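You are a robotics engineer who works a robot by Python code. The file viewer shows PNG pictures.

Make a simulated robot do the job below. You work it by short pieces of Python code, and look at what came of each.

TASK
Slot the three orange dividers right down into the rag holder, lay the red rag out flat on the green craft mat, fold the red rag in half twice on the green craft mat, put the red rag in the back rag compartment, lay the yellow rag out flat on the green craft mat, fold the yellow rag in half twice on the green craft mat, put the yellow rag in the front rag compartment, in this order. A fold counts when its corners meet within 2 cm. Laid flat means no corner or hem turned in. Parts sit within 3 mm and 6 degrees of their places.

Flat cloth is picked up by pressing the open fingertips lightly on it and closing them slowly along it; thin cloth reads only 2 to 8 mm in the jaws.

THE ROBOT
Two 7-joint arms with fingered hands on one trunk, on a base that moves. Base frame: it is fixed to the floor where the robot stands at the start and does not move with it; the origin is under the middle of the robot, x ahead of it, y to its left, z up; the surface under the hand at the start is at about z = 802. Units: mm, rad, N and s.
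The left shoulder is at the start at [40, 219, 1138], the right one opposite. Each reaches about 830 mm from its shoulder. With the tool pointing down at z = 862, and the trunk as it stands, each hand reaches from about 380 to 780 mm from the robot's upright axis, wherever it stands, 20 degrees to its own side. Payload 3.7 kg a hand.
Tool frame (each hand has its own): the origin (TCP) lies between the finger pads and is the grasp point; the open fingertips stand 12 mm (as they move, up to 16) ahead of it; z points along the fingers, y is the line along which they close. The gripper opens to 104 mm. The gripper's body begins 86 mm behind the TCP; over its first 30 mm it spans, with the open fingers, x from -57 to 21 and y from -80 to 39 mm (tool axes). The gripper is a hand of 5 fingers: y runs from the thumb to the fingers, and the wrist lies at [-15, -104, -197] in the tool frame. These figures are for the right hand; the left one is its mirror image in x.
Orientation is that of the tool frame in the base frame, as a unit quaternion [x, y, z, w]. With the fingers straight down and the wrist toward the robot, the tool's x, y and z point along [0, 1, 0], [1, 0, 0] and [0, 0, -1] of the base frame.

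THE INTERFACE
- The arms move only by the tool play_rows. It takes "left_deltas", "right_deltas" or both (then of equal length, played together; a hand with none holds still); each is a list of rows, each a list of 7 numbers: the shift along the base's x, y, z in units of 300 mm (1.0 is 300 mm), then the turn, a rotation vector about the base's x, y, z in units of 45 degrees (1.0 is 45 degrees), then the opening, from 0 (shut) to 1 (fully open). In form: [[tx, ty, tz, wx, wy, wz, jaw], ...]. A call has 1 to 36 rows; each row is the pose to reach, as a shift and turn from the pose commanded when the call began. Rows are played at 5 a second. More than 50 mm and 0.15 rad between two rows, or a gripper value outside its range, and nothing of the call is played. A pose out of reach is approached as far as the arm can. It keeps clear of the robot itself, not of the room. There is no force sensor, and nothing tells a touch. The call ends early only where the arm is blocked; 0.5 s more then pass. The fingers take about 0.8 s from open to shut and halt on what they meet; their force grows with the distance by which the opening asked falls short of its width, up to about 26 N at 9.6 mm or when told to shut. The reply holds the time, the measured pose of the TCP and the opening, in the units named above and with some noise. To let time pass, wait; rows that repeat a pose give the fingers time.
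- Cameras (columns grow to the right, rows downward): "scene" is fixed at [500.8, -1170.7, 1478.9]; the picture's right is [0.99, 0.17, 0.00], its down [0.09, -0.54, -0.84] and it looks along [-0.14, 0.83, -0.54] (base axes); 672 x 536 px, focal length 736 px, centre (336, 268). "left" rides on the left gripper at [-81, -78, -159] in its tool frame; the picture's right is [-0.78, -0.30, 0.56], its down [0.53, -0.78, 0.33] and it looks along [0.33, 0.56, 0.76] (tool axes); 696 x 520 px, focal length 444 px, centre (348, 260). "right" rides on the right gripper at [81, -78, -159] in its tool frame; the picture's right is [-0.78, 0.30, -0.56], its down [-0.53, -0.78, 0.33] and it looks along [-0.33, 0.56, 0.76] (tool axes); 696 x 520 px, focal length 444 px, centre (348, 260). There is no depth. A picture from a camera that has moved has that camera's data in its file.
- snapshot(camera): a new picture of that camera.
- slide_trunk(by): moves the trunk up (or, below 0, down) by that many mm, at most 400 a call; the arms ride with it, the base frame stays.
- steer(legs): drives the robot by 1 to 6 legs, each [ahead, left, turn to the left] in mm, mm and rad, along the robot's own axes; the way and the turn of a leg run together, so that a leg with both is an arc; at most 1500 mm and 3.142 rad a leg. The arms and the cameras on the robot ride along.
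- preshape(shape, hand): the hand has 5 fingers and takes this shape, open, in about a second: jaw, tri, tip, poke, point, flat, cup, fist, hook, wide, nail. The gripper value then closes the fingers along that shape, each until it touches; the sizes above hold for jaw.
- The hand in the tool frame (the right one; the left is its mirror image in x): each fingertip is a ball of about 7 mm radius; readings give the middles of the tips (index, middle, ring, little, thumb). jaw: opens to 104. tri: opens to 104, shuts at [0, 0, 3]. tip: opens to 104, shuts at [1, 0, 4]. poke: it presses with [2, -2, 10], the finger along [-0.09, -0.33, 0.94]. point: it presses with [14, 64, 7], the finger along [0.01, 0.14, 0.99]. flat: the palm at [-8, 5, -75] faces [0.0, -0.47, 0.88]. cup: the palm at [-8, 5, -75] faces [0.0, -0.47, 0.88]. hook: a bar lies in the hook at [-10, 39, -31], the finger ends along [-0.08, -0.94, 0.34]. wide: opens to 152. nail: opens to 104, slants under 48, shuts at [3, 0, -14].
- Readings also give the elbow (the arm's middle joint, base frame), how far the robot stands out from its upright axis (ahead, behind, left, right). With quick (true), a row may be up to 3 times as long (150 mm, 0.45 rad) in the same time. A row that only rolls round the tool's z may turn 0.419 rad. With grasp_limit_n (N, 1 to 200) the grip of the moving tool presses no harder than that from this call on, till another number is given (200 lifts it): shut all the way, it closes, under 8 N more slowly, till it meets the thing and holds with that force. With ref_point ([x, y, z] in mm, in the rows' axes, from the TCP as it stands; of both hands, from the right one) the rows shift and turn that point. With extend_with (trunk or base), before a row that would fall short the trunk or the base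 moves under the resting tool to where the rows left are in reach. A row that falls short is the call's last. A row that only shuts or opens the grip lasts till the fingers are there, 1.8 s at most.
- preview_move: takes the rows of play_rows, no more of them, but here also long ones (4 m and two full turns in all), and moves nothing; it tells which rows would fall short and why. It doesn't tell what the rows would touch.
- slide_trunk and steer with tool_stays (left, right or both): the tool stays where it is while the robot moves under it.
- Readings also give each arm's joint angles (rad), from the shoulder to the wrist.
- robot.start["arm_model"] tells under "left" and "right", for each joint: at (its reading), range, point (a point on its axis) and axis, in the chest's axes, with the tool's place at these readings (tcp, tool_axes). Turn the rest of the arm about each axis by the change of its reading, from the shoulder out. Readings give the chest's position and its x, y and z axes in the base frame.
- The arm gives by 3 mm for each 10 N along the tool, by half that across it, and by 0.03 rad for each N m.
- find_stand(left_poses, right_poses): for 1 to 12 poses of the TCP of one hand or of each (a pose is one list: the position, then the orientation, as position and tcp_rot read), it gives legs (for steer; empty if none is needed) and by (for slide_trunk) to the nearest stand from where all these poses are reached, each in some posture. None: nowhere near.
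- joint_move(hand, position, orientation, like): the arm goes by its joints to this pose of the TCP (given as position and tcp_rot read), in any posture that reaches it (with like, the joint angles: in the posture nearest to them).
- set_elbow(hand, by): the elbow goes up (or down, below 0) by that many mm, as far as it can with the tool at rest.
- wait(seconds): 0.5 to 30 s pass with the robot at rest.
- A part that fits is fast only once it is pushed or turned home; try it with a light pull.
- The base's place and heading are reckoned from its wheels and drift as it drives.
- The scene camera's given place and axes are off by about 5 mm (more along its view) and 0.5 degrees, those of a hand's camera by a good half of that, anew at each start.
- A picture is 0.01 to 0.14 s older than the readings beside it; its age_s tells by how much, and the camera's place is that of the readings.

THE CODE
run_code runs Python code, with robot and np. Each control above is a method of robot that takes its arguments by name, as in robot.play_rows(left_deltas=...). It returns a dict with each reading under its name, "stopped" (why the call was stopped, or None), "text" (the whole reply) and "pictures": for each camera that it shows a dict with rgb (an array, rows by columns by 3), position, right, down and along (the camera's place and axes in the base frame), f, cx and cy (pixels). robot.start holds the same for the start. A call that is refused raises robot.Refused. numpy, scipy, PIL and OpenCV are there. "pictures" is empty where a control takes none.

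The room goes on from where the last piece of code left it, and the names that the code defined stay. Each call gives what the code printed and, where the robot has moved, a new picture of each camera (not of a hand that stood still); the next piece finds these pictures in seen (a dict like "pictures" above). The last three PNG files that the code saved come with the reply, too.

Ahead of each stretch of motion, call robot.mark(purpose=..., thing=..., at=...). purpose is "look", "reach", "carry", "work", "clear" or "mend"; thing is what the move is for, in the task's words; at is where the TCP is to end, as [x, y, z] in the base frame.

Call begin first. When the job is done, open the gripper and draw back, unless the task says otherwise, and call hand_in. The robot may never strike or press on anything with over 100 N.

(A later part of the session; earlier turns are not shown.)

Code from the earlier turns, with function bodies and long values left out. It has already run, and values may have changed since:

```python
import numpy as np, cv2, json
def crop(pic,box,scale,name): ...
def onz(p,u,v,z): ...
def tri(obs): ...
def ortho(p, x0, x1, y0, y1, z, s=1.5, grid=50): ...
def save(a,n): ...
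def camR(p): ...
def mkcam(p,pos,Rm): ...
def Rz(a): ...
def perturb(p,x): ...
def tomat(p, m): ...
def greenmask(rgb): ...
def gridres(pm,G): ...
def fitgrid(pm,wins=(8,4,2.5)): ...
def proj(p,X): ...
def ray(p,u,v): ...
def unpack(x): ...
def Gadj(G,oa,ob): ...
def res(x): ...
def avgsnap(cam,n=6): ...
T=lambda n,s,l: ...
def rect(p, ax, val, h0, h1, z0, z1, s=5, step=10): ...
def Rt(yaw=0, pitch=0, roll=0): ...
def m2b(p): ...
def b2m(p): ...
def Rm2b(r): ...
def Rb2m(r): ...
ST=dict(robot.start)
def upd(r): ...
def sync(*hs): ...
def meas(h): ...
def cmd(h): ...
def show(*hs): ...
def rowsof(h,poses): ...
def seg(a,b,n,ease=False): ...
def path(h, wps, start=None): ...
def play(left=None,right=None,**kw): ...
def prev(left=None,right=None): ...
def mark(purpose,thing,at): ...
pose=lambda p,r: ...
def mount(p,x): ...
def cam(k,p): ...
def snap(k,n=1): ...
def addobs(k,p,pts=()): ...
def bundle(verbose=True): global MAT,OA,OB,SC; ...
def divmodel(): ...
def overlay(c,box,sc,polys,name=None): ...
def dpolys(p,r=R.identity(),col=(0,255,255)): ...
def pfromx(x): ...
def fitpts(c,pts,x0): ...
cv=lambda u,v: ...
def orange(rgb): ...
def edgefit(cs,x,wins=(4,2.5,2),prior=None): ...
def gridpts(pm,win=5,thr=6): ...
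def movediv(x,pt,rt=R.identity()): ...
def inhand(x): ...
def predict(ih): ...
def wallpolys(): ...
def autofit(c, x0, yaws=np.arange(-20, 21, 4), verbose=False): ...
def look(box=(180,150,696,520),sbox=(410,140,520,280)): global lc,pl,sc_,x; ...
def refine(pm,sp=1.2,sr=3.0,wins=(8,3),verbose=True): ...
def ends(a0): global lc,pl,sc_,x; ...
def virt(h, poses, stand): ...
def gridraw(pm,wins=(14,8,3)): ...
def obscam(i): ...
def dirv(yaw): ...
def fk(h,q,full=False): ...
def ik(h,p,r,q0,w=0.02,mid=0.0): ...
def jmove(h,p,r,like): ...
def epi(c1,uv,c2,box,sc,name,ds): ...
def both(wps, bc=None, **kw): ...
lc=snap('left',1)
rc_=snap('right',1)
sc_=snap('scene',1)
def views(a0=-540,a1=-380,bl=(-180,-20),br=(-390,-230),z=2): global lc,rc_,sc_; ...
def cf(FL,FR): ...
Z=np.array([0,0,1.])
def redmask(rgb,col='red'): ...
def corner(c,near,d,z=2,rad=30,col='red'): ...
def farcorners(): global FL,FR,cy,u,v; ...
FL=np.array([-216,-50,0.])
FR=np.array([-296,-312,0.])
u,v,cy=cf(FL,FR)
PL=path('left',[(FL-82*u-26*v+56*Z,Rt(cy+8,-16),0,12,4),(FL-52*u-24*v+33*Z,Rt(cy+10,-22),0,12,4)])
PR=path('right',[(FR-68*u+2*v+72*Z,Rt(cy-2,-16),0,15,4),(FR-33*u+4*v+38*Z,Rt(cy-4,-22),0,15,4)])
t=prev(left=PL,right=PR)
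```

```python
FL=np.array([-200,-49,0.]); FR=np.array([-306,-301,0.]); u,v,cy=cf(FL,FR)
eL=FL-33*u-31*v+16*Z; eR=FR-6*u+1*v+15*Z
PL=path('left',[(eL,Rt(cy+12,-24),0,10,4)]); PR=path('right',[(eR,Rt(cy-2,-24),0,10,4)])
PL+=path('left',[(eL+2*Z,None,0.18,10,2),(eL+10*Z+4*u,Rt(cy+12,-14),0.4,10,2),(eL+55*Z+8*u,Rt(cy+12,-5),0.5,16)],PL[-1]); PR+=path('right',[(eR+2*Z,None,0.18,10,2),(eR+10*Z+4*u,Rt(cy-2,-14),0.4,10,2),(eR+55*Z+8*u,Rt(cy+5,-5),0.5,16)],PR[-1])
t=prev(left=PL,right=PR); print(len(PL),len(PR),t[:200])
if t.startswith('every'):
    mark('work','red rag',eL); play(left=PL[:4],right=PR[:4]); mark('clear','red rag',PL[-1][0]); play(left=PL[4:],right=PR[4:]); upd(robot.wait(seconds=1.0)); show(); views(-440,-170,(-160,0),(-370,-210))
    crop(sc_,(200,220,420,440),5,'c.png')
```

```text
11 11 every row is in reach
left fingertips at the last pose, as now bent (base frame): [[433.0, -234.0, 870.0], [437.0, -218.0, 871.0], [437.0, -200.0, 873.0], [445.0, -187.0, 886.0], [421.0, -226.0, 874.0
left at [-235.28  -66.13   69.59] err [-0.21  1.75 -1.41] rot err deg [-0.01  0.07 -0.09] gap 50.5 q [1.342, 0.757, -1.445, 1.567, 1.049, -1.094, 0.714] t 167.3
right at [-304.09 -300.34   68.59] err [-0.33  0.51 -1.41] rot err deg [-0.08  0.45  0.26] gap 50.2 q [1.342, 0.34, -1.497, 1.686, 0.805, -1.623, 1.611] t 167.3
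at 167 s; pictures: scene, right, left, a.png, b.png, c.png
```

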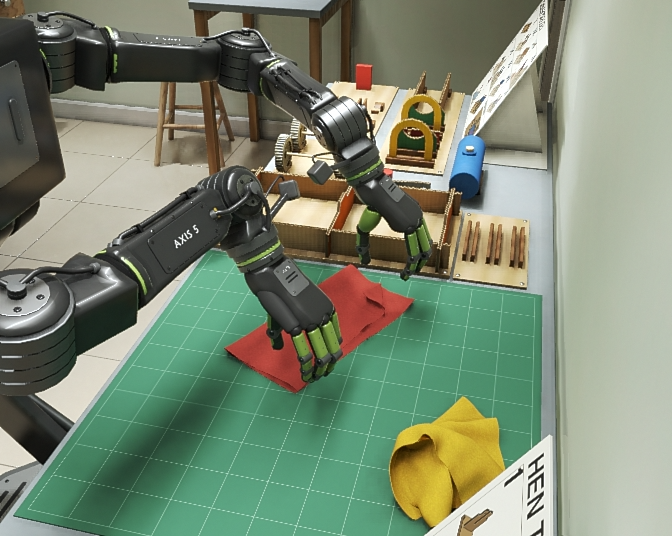

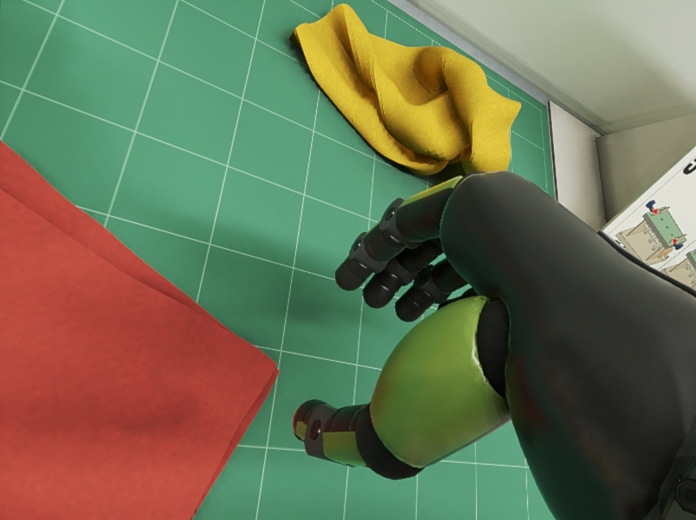

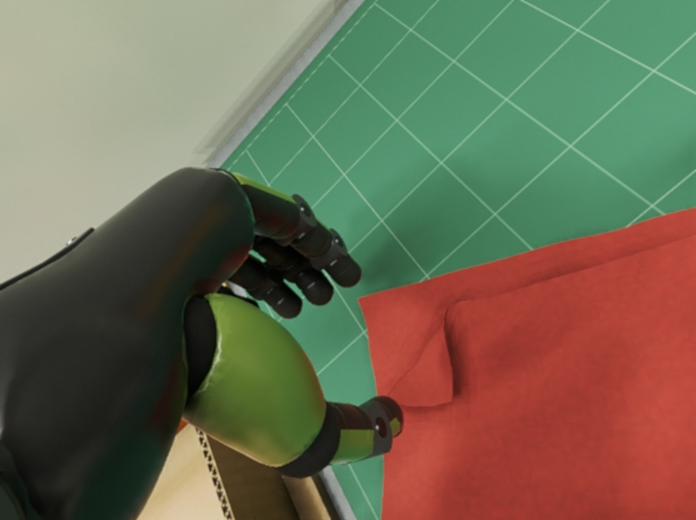

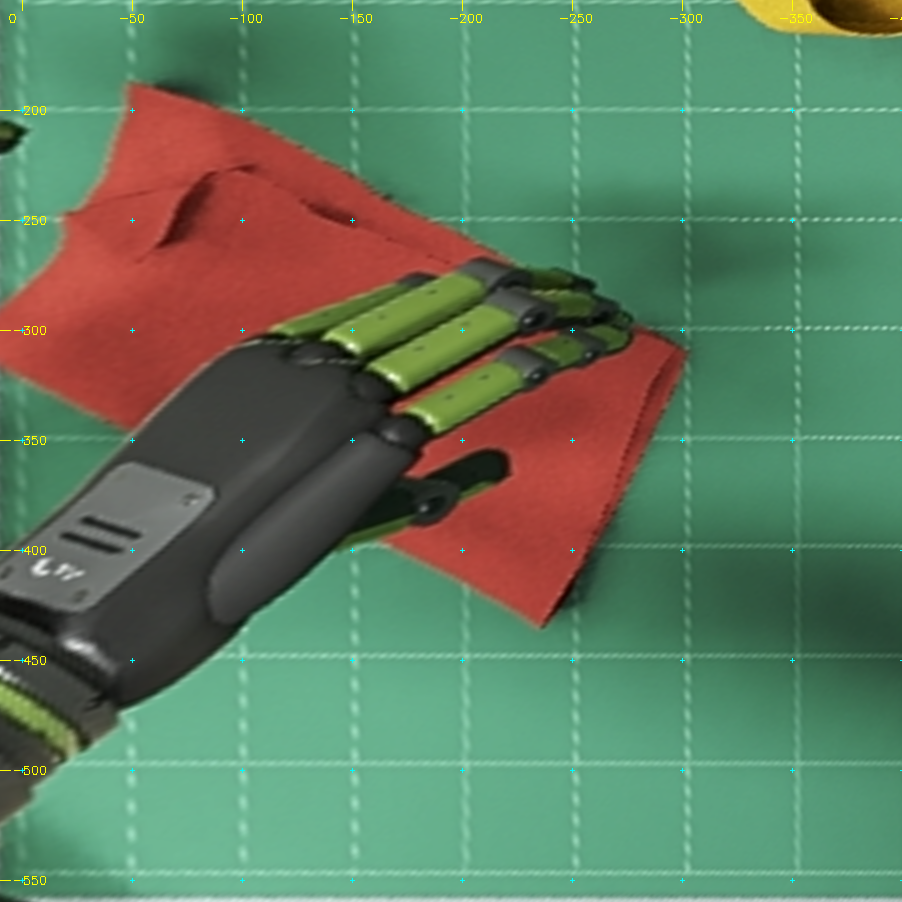

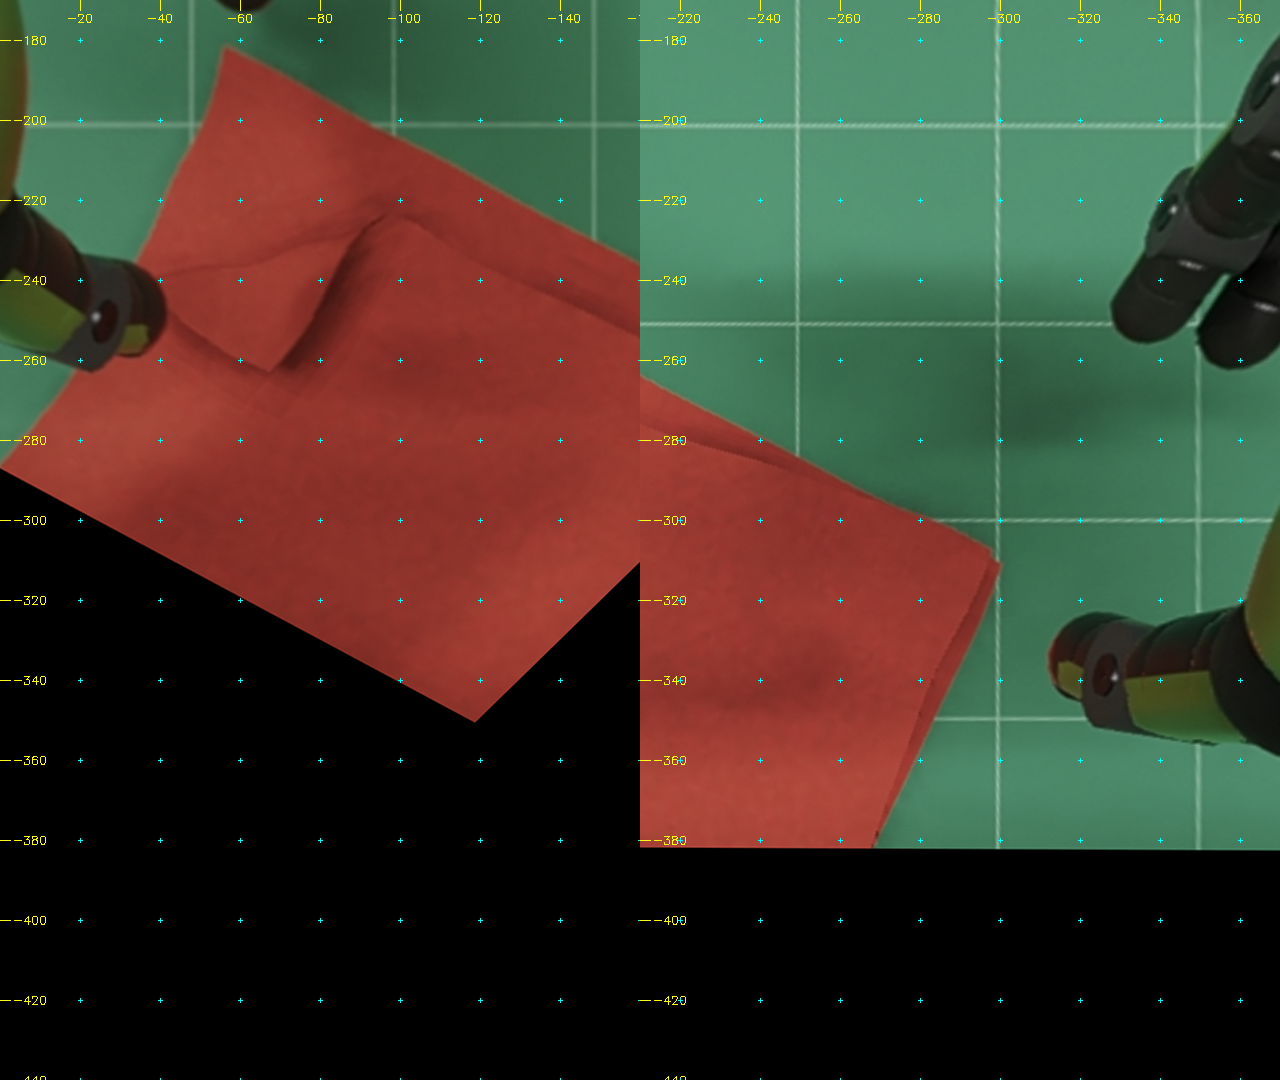

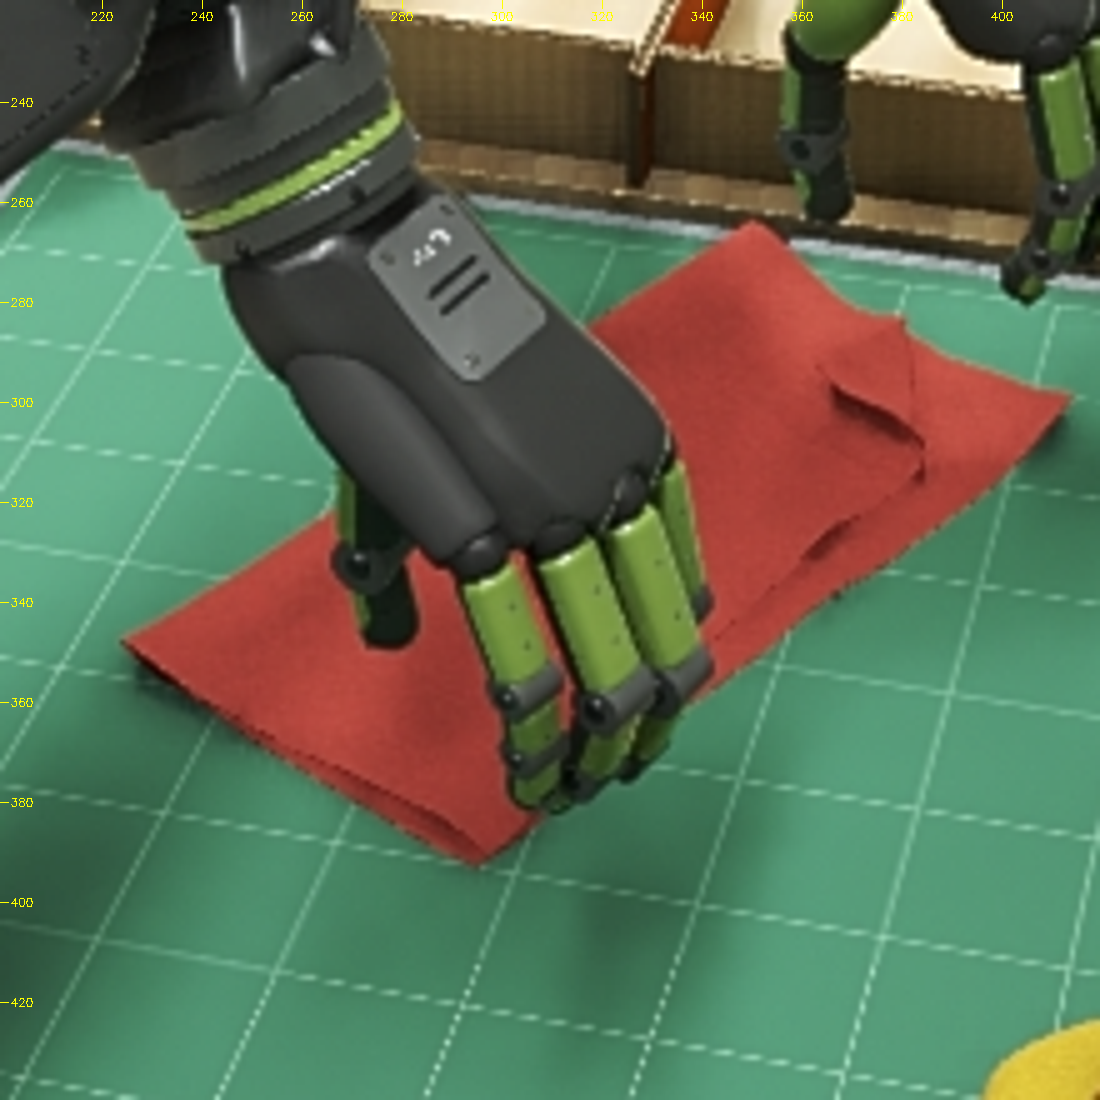

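```python
show()
import inspect
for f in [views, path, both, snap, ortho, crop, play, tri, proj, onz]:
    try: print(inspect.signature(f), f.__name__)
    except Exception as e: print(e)
views(-100,-520,60,-400,3)
save(sc_['rgb'] if isinstance(sc_,dict) else sc_, 'c.png')
```

```text
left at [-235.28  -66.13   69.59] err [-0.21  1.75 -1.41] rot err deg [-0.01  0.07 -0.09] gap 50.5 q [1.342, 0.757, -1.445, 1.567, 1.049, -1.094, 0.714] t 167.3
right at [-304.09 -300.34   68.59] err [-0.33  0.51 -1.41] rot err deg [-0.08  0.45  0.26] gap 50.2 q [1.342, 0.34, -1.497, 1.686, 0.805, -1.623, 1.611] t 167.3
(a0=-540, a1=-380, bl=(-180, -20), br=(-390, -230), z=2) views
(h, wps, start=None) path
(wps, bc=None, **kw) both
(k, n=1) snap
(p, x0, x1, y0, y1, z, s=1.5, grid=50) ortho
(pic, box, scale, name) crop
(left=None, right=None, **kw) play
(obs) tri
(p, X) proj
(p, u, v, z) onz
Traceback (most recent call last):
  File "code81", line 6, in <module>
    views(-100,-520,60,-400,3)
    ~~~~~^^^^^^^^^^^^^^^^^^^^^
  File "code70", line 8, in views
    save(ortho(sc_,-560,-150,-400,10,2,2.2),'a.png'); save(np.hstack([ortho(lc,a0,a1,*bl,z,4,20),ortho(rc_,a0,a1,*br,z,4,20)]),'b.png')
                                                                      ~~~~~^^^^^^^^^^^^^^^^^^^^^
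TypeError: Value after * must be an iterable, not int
at 167 s; pictures: a.png
```

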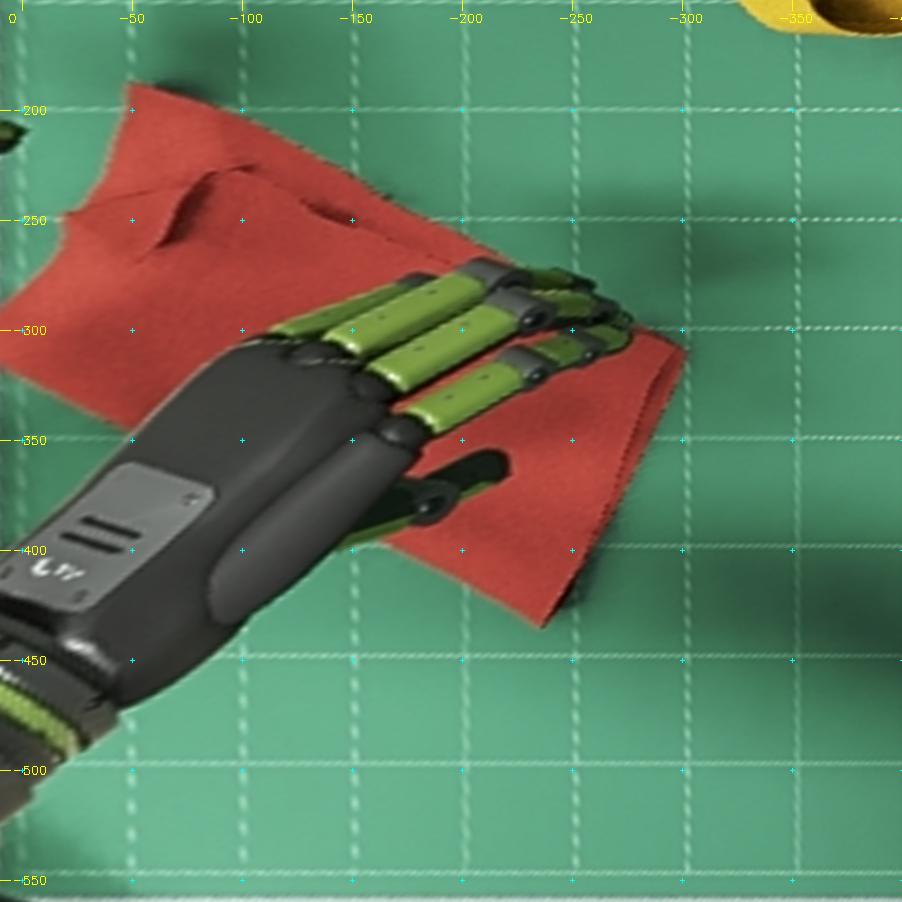

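```python
views(-340,-160,(-150,30),(-380,-200),3)
save(np.hstack([lc['rgb'],rc_['rgb']]),'c.png')
print(sc_.keys())
```

```text
dict_keys(['position', 'right', 'down', 'along', 'f', 'cx', 'cy', 'age_s', 'rgb'])
at 167 s; pictures: a.png, b.png, c.png
```

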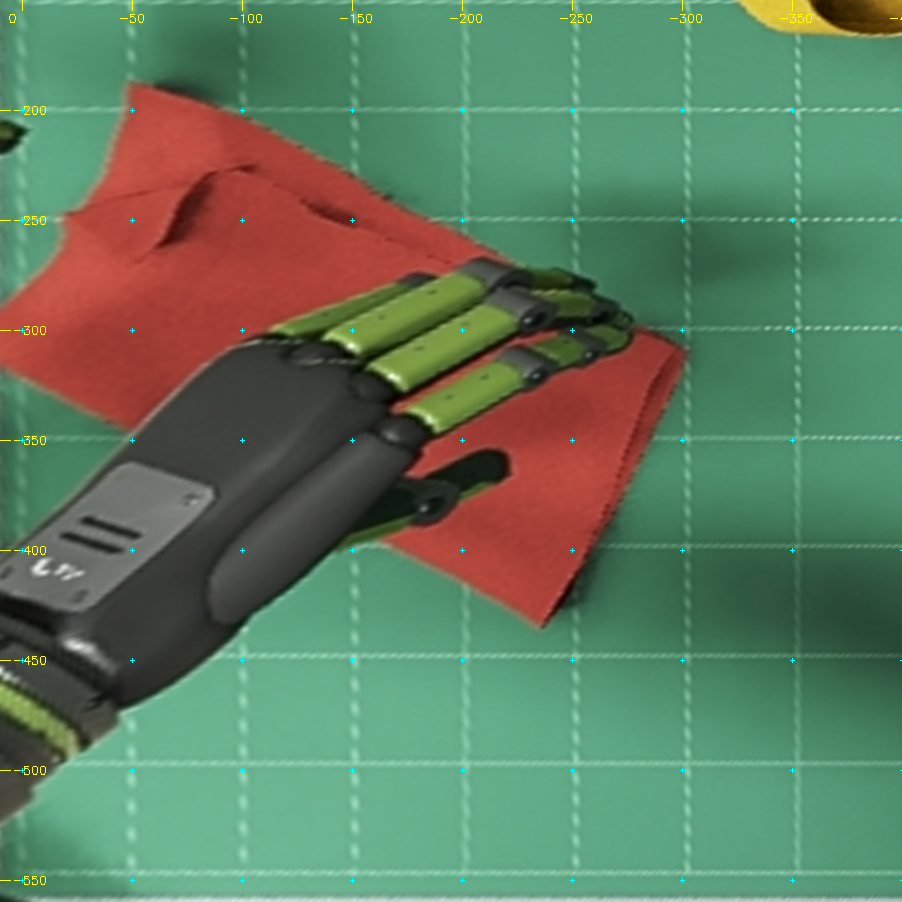

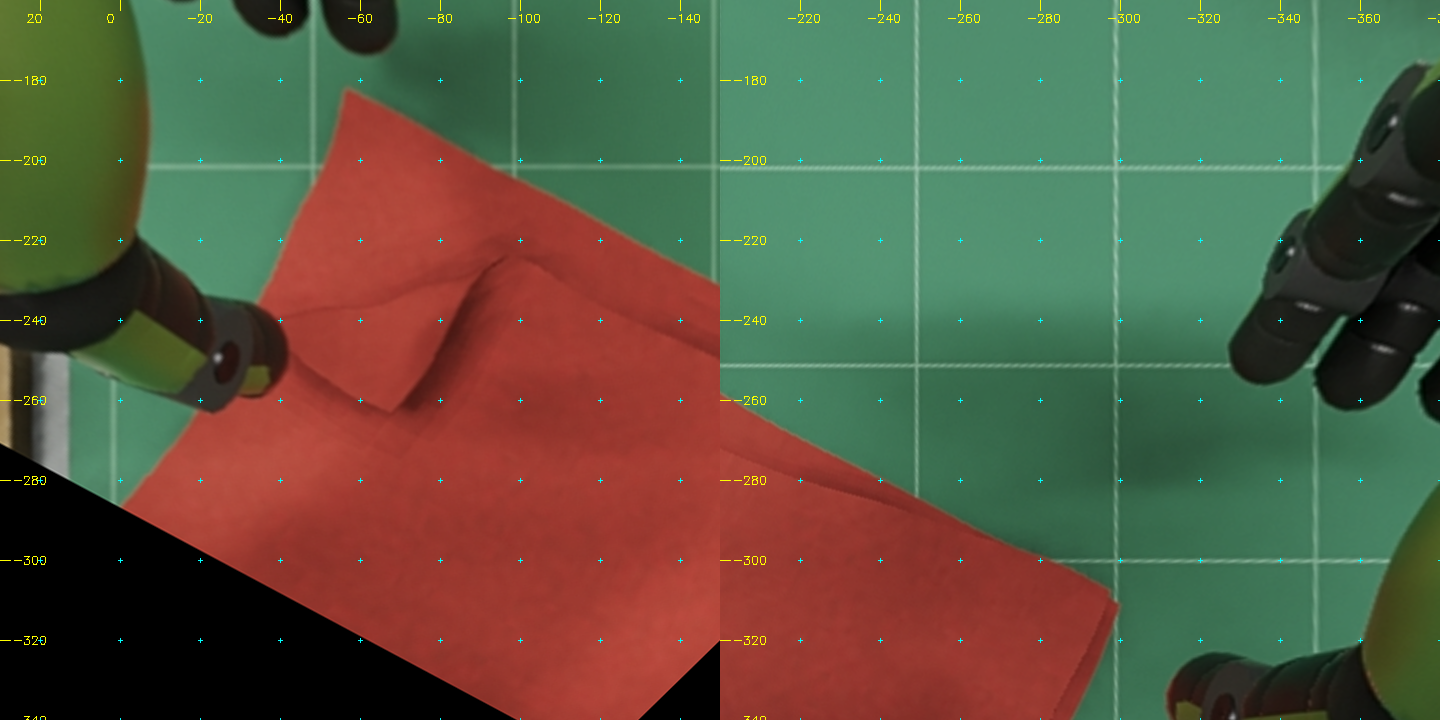

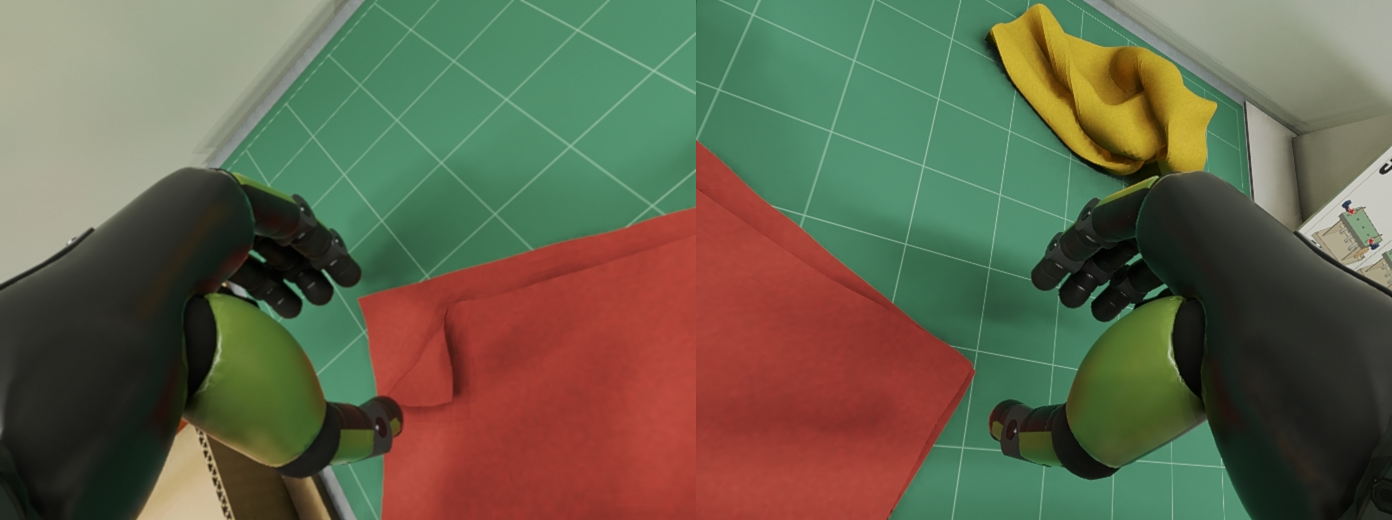

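```python
sc_=snap('scene',8); lc=refine(snap('left',6),verbose=False)
print(proj(sc_,np.array([-262,-67,5.])),proj(lc,np.array([-262,-67,5.])))
u,v=np.ravel(proj(sc_,np.array([-245,-67,5.])))[:2]
crop(sc_,(int(u)-45,int(v)-30,int(u)+45,int(v)+30),11,'a.png')
crop(lc,(340,270,520,450),5,'b.png')
```

```text
[365.59 296.87] [447.52 399.95]
at 167 s; pictures: a.png, b.png
```

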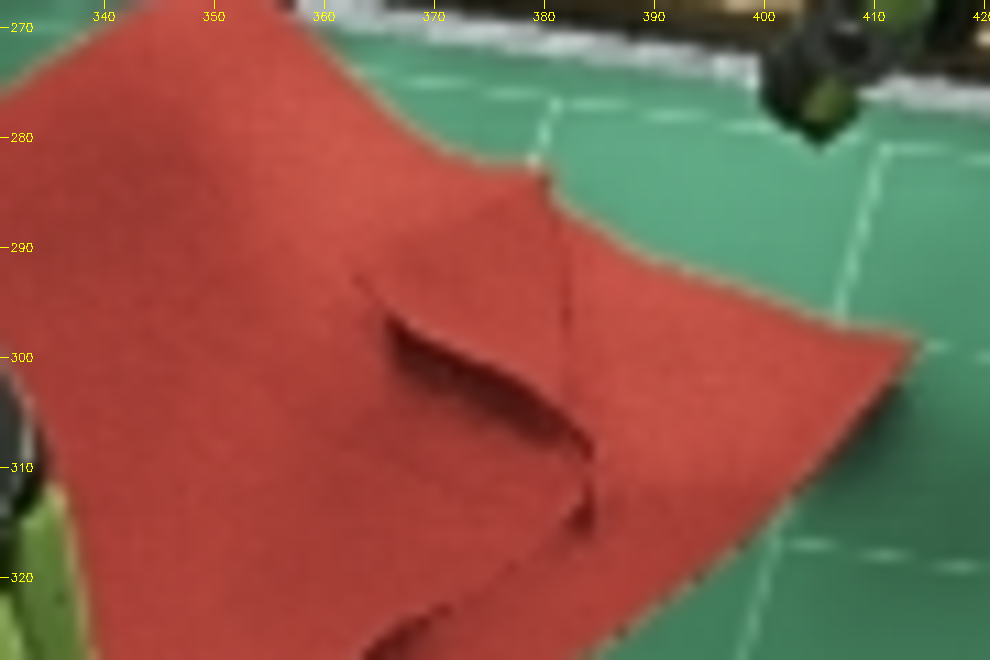

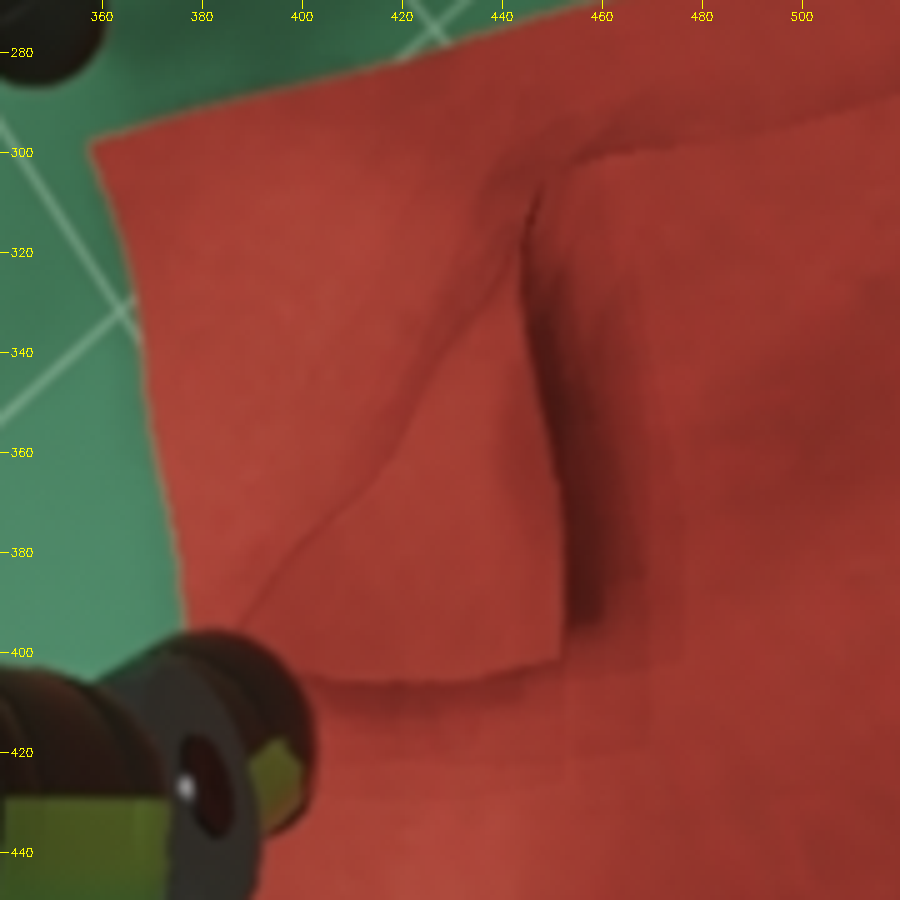

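```python
print('tip',tri([(sc_,365.3,296.0),(lc,451.2,400.6)]))
print('tip alt',tri([(sc_,362.5,291.5),(lc,451.2,400.6)]))
print('lower corner',tri([(sc_,414.5,298.6),(lc,357,298.3)]))
print('crease right',tri([(sc_,384.2,309.5),(lc,445,312)]))
print('hem',tri([(sc_,384.2,315),(lc,456,301.5)]))
print(onz(sc_,379.5,283.2,5),onz(sc_,379.5,283.2,10))
print(sc_['position'],lc['position'])
for z in (2,6,10,14): print(z,onz(lc,451.2,400.6,z),proj(sc_,onz(lc,451.2,400.6,z)))
```

```text
tip (array([-263. ,  -68.7,    7.3]), [0.9, 0.9])
tip alt (array([-266.2,  -72.2,   18.2]), [0.1, 0.1])
lower corner (array([-185.6,  -58.6,    9.2]), [0.1, 0.1])
crease right (array([-226.9,  -94.5,    6.4]), [0.3, 0.3])
hem (array([-225. , -102.1,    1.8]), [0.6, 0.6])
[-247.79  -23.93    5.  ] [-246.62  -31.19   10.  ]
[  -90.47 -1001.97   678.34] [-310.67 -132.84  232.3 ]
2 [-262.73  -67.54    2.  ] [365.02 298.55]
6 [-263.56  -68.67    6.  ] [364.43 296.81]
10 [-264.39  -69.8    10.  ] [363.84 295.07]
14 [-265.22  -70.94   14.  ] [363.24 293.31]
at 167 s; pictures: none, as the robot has not moved
```

```python
lc0=lc; sc0=sc_
TIP=np.array([-266.2,-72.2,18.2]); yw=16; d=dirv(yw)
def tcp_for_thumb(th,rot,jaw):
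    # thumb ball centre -> TCP
    return np.array(th,float)-rot.apply([0,-(8+52*jaw),2.5])
rot=Rt(yw,20,0)
th0=TIP*[1,1,0]-16*d+[0,0,14]
p0=tcp_for_thumb(th0,rot,0.3); print(p0)
mark('mend','red rag',p0)
P=path('left',[(p0+[-4,-1,22],rot,0.3,25)])
print(prev(left=P)[:100] if isinstance(prev(left=P),str) else '')
play(left=P); show('left')
lc=refine(snap('left',4),verbose=False); sc_=snap('scene',4)
print(proj(lc,TIP),proj(lc,np.array([-263,-68.7,7.3])))
crop(lc,(300,200,540,440),4,'b.png')
```

```text
[-261.08  -70.73   24.42]
every row is in reach
left fingertips at the last pose, as now bent (base frame): [[429.0, -227.0, 8
left at [-265.85  -70.4    44.99] err [-0.76  1.33 -1.43] rot err deg [0.02 0.44 0.28] gap 33.2 q [1.14, 0.757, -1.524, 1.941, 0.188, -1.442, 1.625] t 169.3
[393.88 370.3 ] [401.25 375.86]
at 169 s; pictures: scene, left, b.png
```

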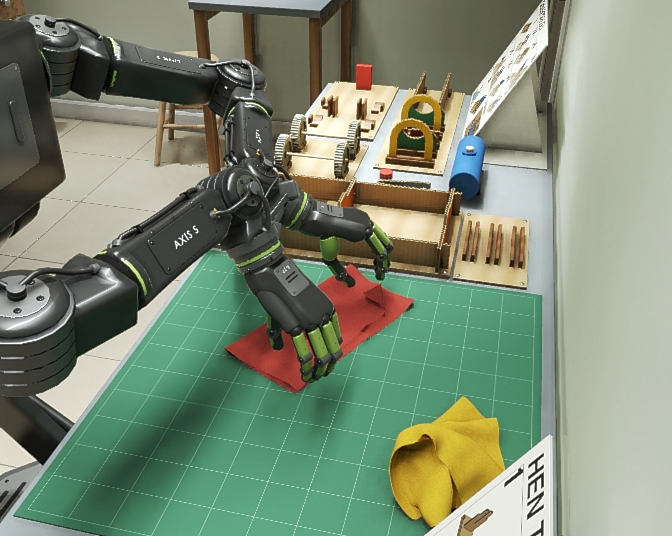

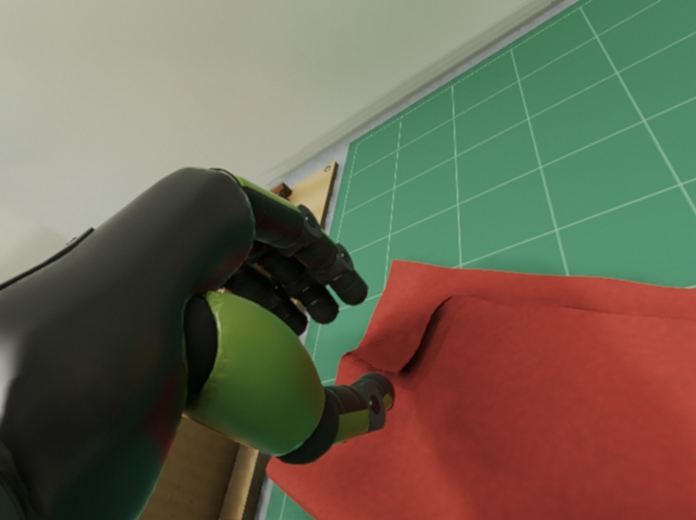

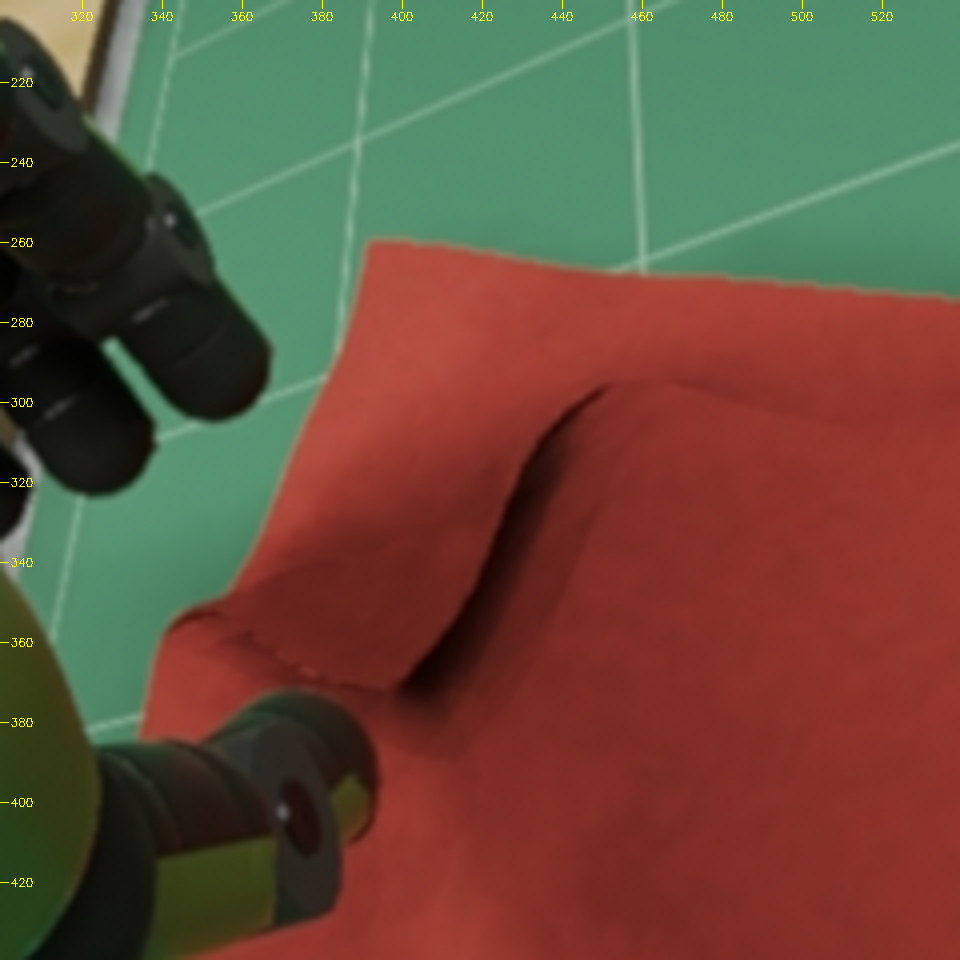

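```python
print(tri([(lc0,451.2,400.6),(lc,398.5,372)]))
print(tri([(lc0,357,298.3),(lc,391.5,259.3)]))
crop(sc_,(330,260,420,320),11,'a.png')
for z in (6,10,14,18): print(z,onz(lc,398.5,372,z),proj(sc_,onz(lc,398.5,372,z)))
print(prev(left=[(*cmd('left'),0.3)]))
```

```text
(array([-264.8,  -71.1,   13.4]), [0.4, 0.4])
(array([-185.8,  -58.7,    9.8]), [0.1, 0.1])
6 [-259.76  -66.04    6.  ] [367.12 296.21]
10 [-262.34  -68.91   10.  ] [365.23 294.93]
14 [-264.92  -71.79   14.  ] [363.32 293.64]
18 [-267.5   -74.67   18.  ] [361.4  292.34]
every row is in reach
left fingertips at the last pose, as now bent (base frame): [[420.0, -229.0, 854.0], [416.0, -212.0, 854.0], [412.0, -197.0, 857.0], [406.0, -182.0, 869.0], [376.0, -232.0, 840.0]]
at 169 s; pictures: scene, a.png
```

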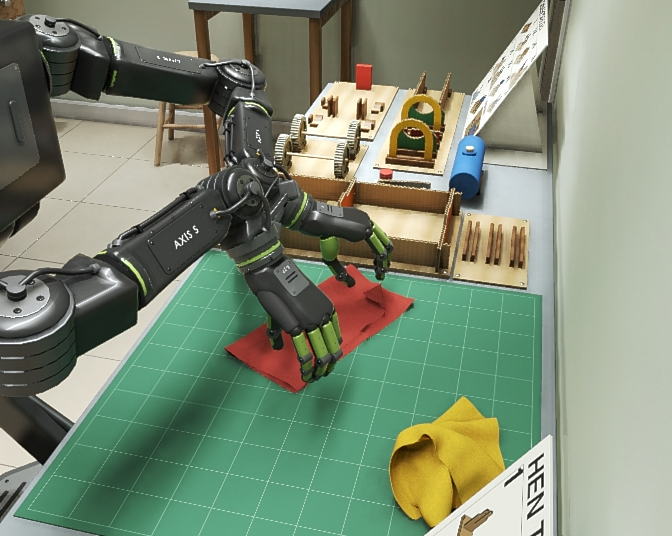

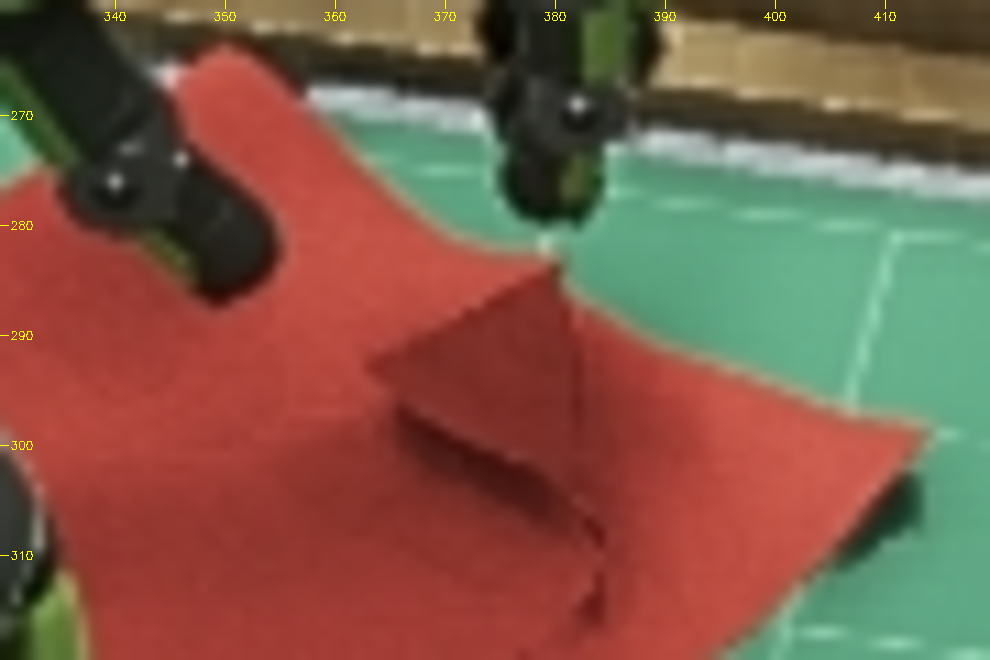

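```python
TIP=np.array([-265.3,-71.7,15]); off=np.array([0.6,-1.2,1.2])
T0=TIP*[1,1,0]
W=[(tcp_for_thumb(T0-16*d+[0,0,12],rot,0.3)+off,rot,0.3,10)]
for s,j in ((-10,0.29),(-4,0.25),(1,0.2),(5,0.15),(8,0.1),(10,0.05)):
    W.append((tcp_for_thumb(T0+s*d+[0,0,12],rot,j)+off,rot,j,40))
W.append((tcp_for_thumb(T0+11*d+[0,0,12.5],rot,0.02)+off,rot,0.0,40))
W.append((None,None,0.0,40,3))
mark('mend','red rag',W[-2][0])
play(left=path('left',W),grasp_limit_n=9); show('left')
lc=refine(snap('left',4),verbose=False); sc_=snap('scene',4)
crop(lc,(300,200,540,440),4,'b.png');crop(sc_,(330,260,420,320),11,'a.png')
```

```text
left at [-248.91  -66.14   18.49] err [-2.13  1.62 -0.65] rot err deg [-0.04  0.51  0.11] gap 0.0 q [1.115, 0.728, -1.548, 1.827, 0.155, -1.349, 1.644] t 173.1
at 174 s; pictures: scene, left, b.png, a.png
```

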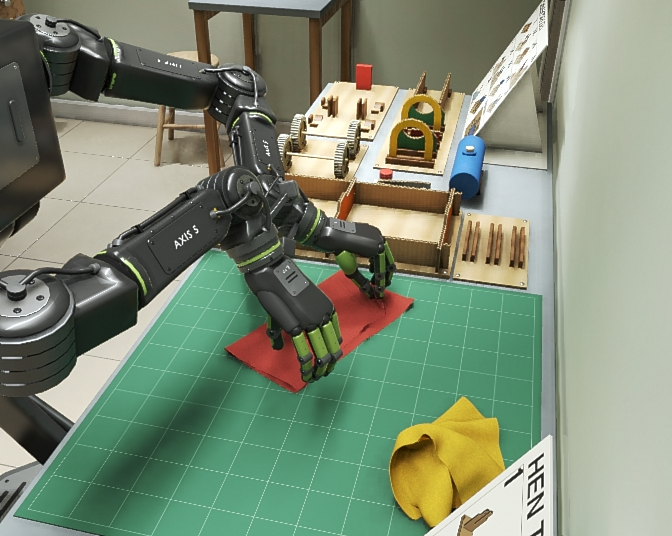

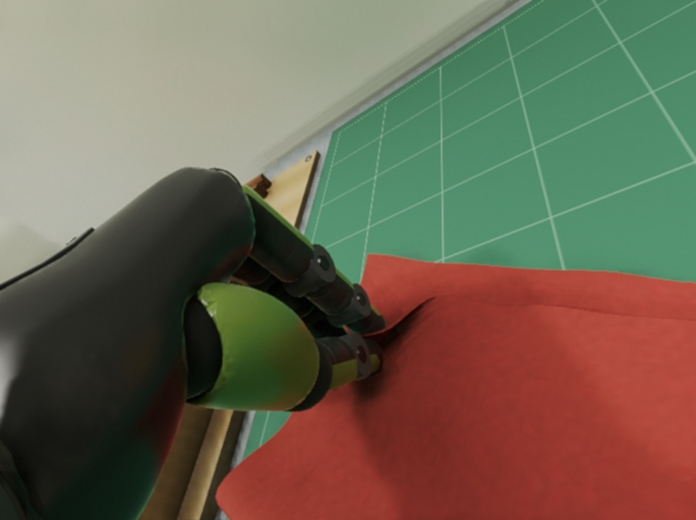

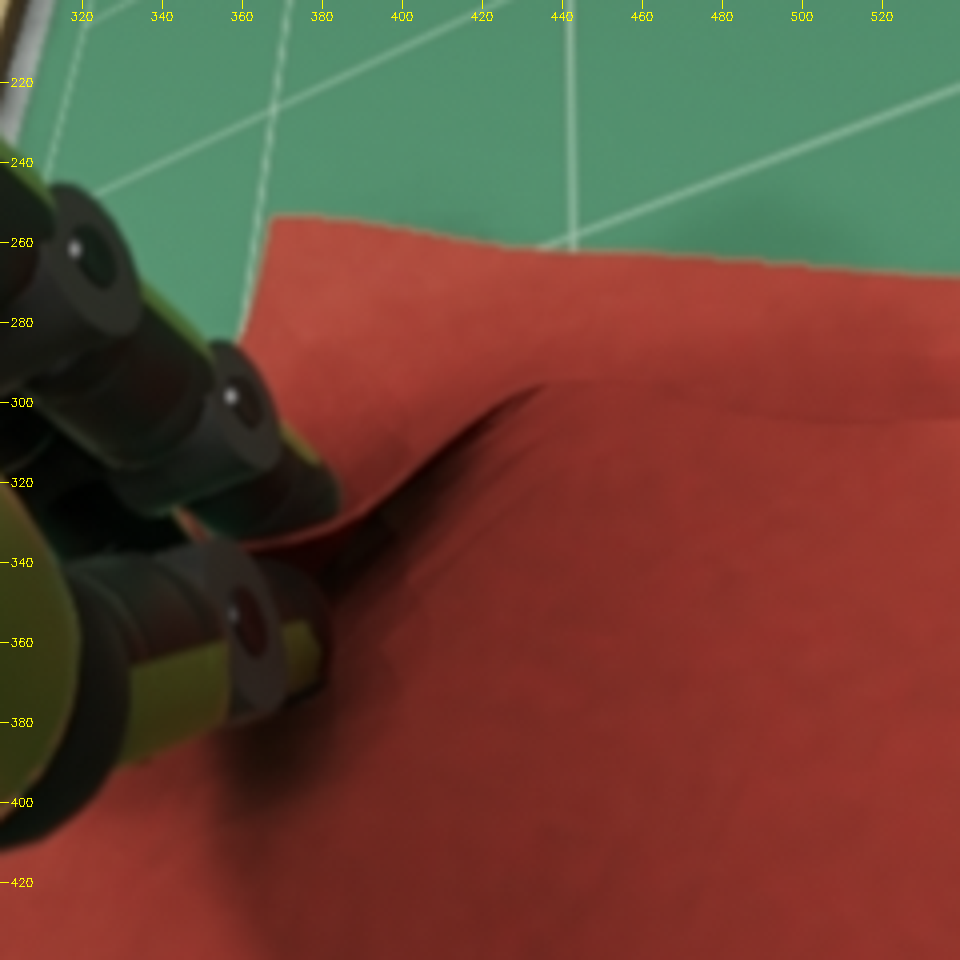

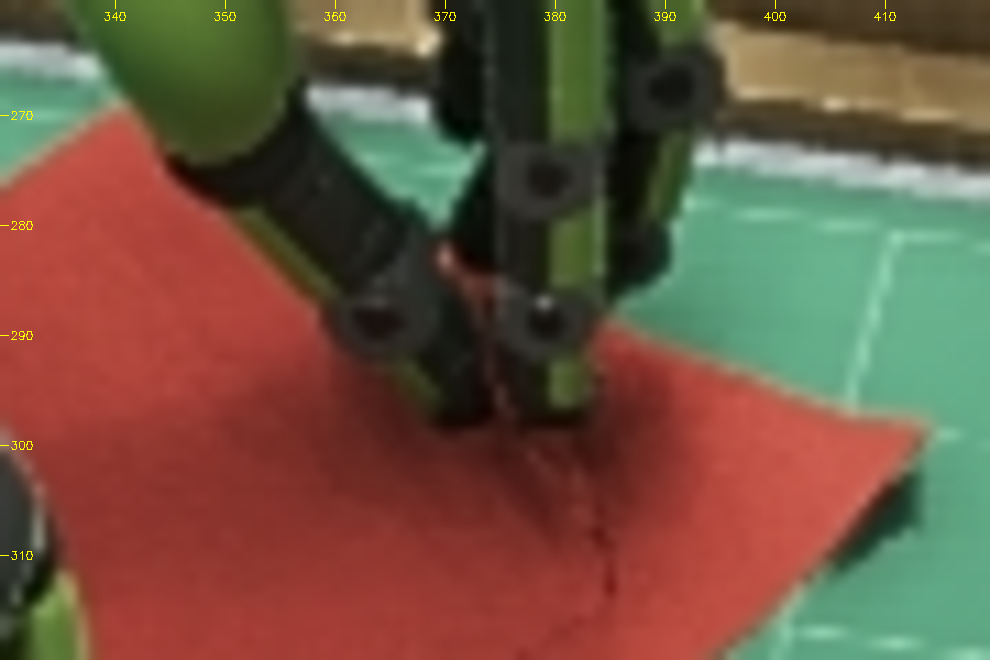

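```python
print(tri([(lc,344,327),(sc_,369.7,282.5)]))
p=meas('left')[0]
for t in (0,5,10,15,20,25):
    X=p+meas('left')[1].apply([0,0,-t]); print(t,proj(lc,X),proj(sc_,X))
LC=np.array([-185.0,-58,0])
W=[(np.array([-238,-65,32]),Rt(16,8,0),0,10),(np.array([-222,-64,34]),Rt(16,-8,0),0,10),(np.array([-210,-64,26]),Rt(16,-22,0),0,10)]
mark('mend','red rag',W[-1][0])
P=path('left',W); print(prev(left=P)[:60])
play(left=P); show('left')
views(-340,-160,(-150,30),(-380,-200),3)
crop(lc,(300,200,540,440),4,'c.png')
```

```text
(array([-254.9,  -77.2,   39.1]), [1.1, 1.1])
0 [354.25 344.9 ] [374.14 290.71]
5 [347.63 342.6 ] [373.18 288.26]
10 [340.74 340.21] [372.22 285.8 ]
15 [333.55 337.71] [371.26 283.33]
20 [326.04 335.1 ] [370.29 280.85]
25 [318.19 332.38] [369.31 278.35]
every row is in reach
left fingertips at the last pose, as n
left at [-211.73  -63.19   27.09] err [-1.73  0.81  1.09] rot err deg [-0.15  0.36  0.15] gap 0.0 q [1.309, 0.489, -1.374, 1.079, 1.134, -1.358, 0.888] t 175.5
at 176 s; pictures: scene, left, a.png, b.png, c.png
```

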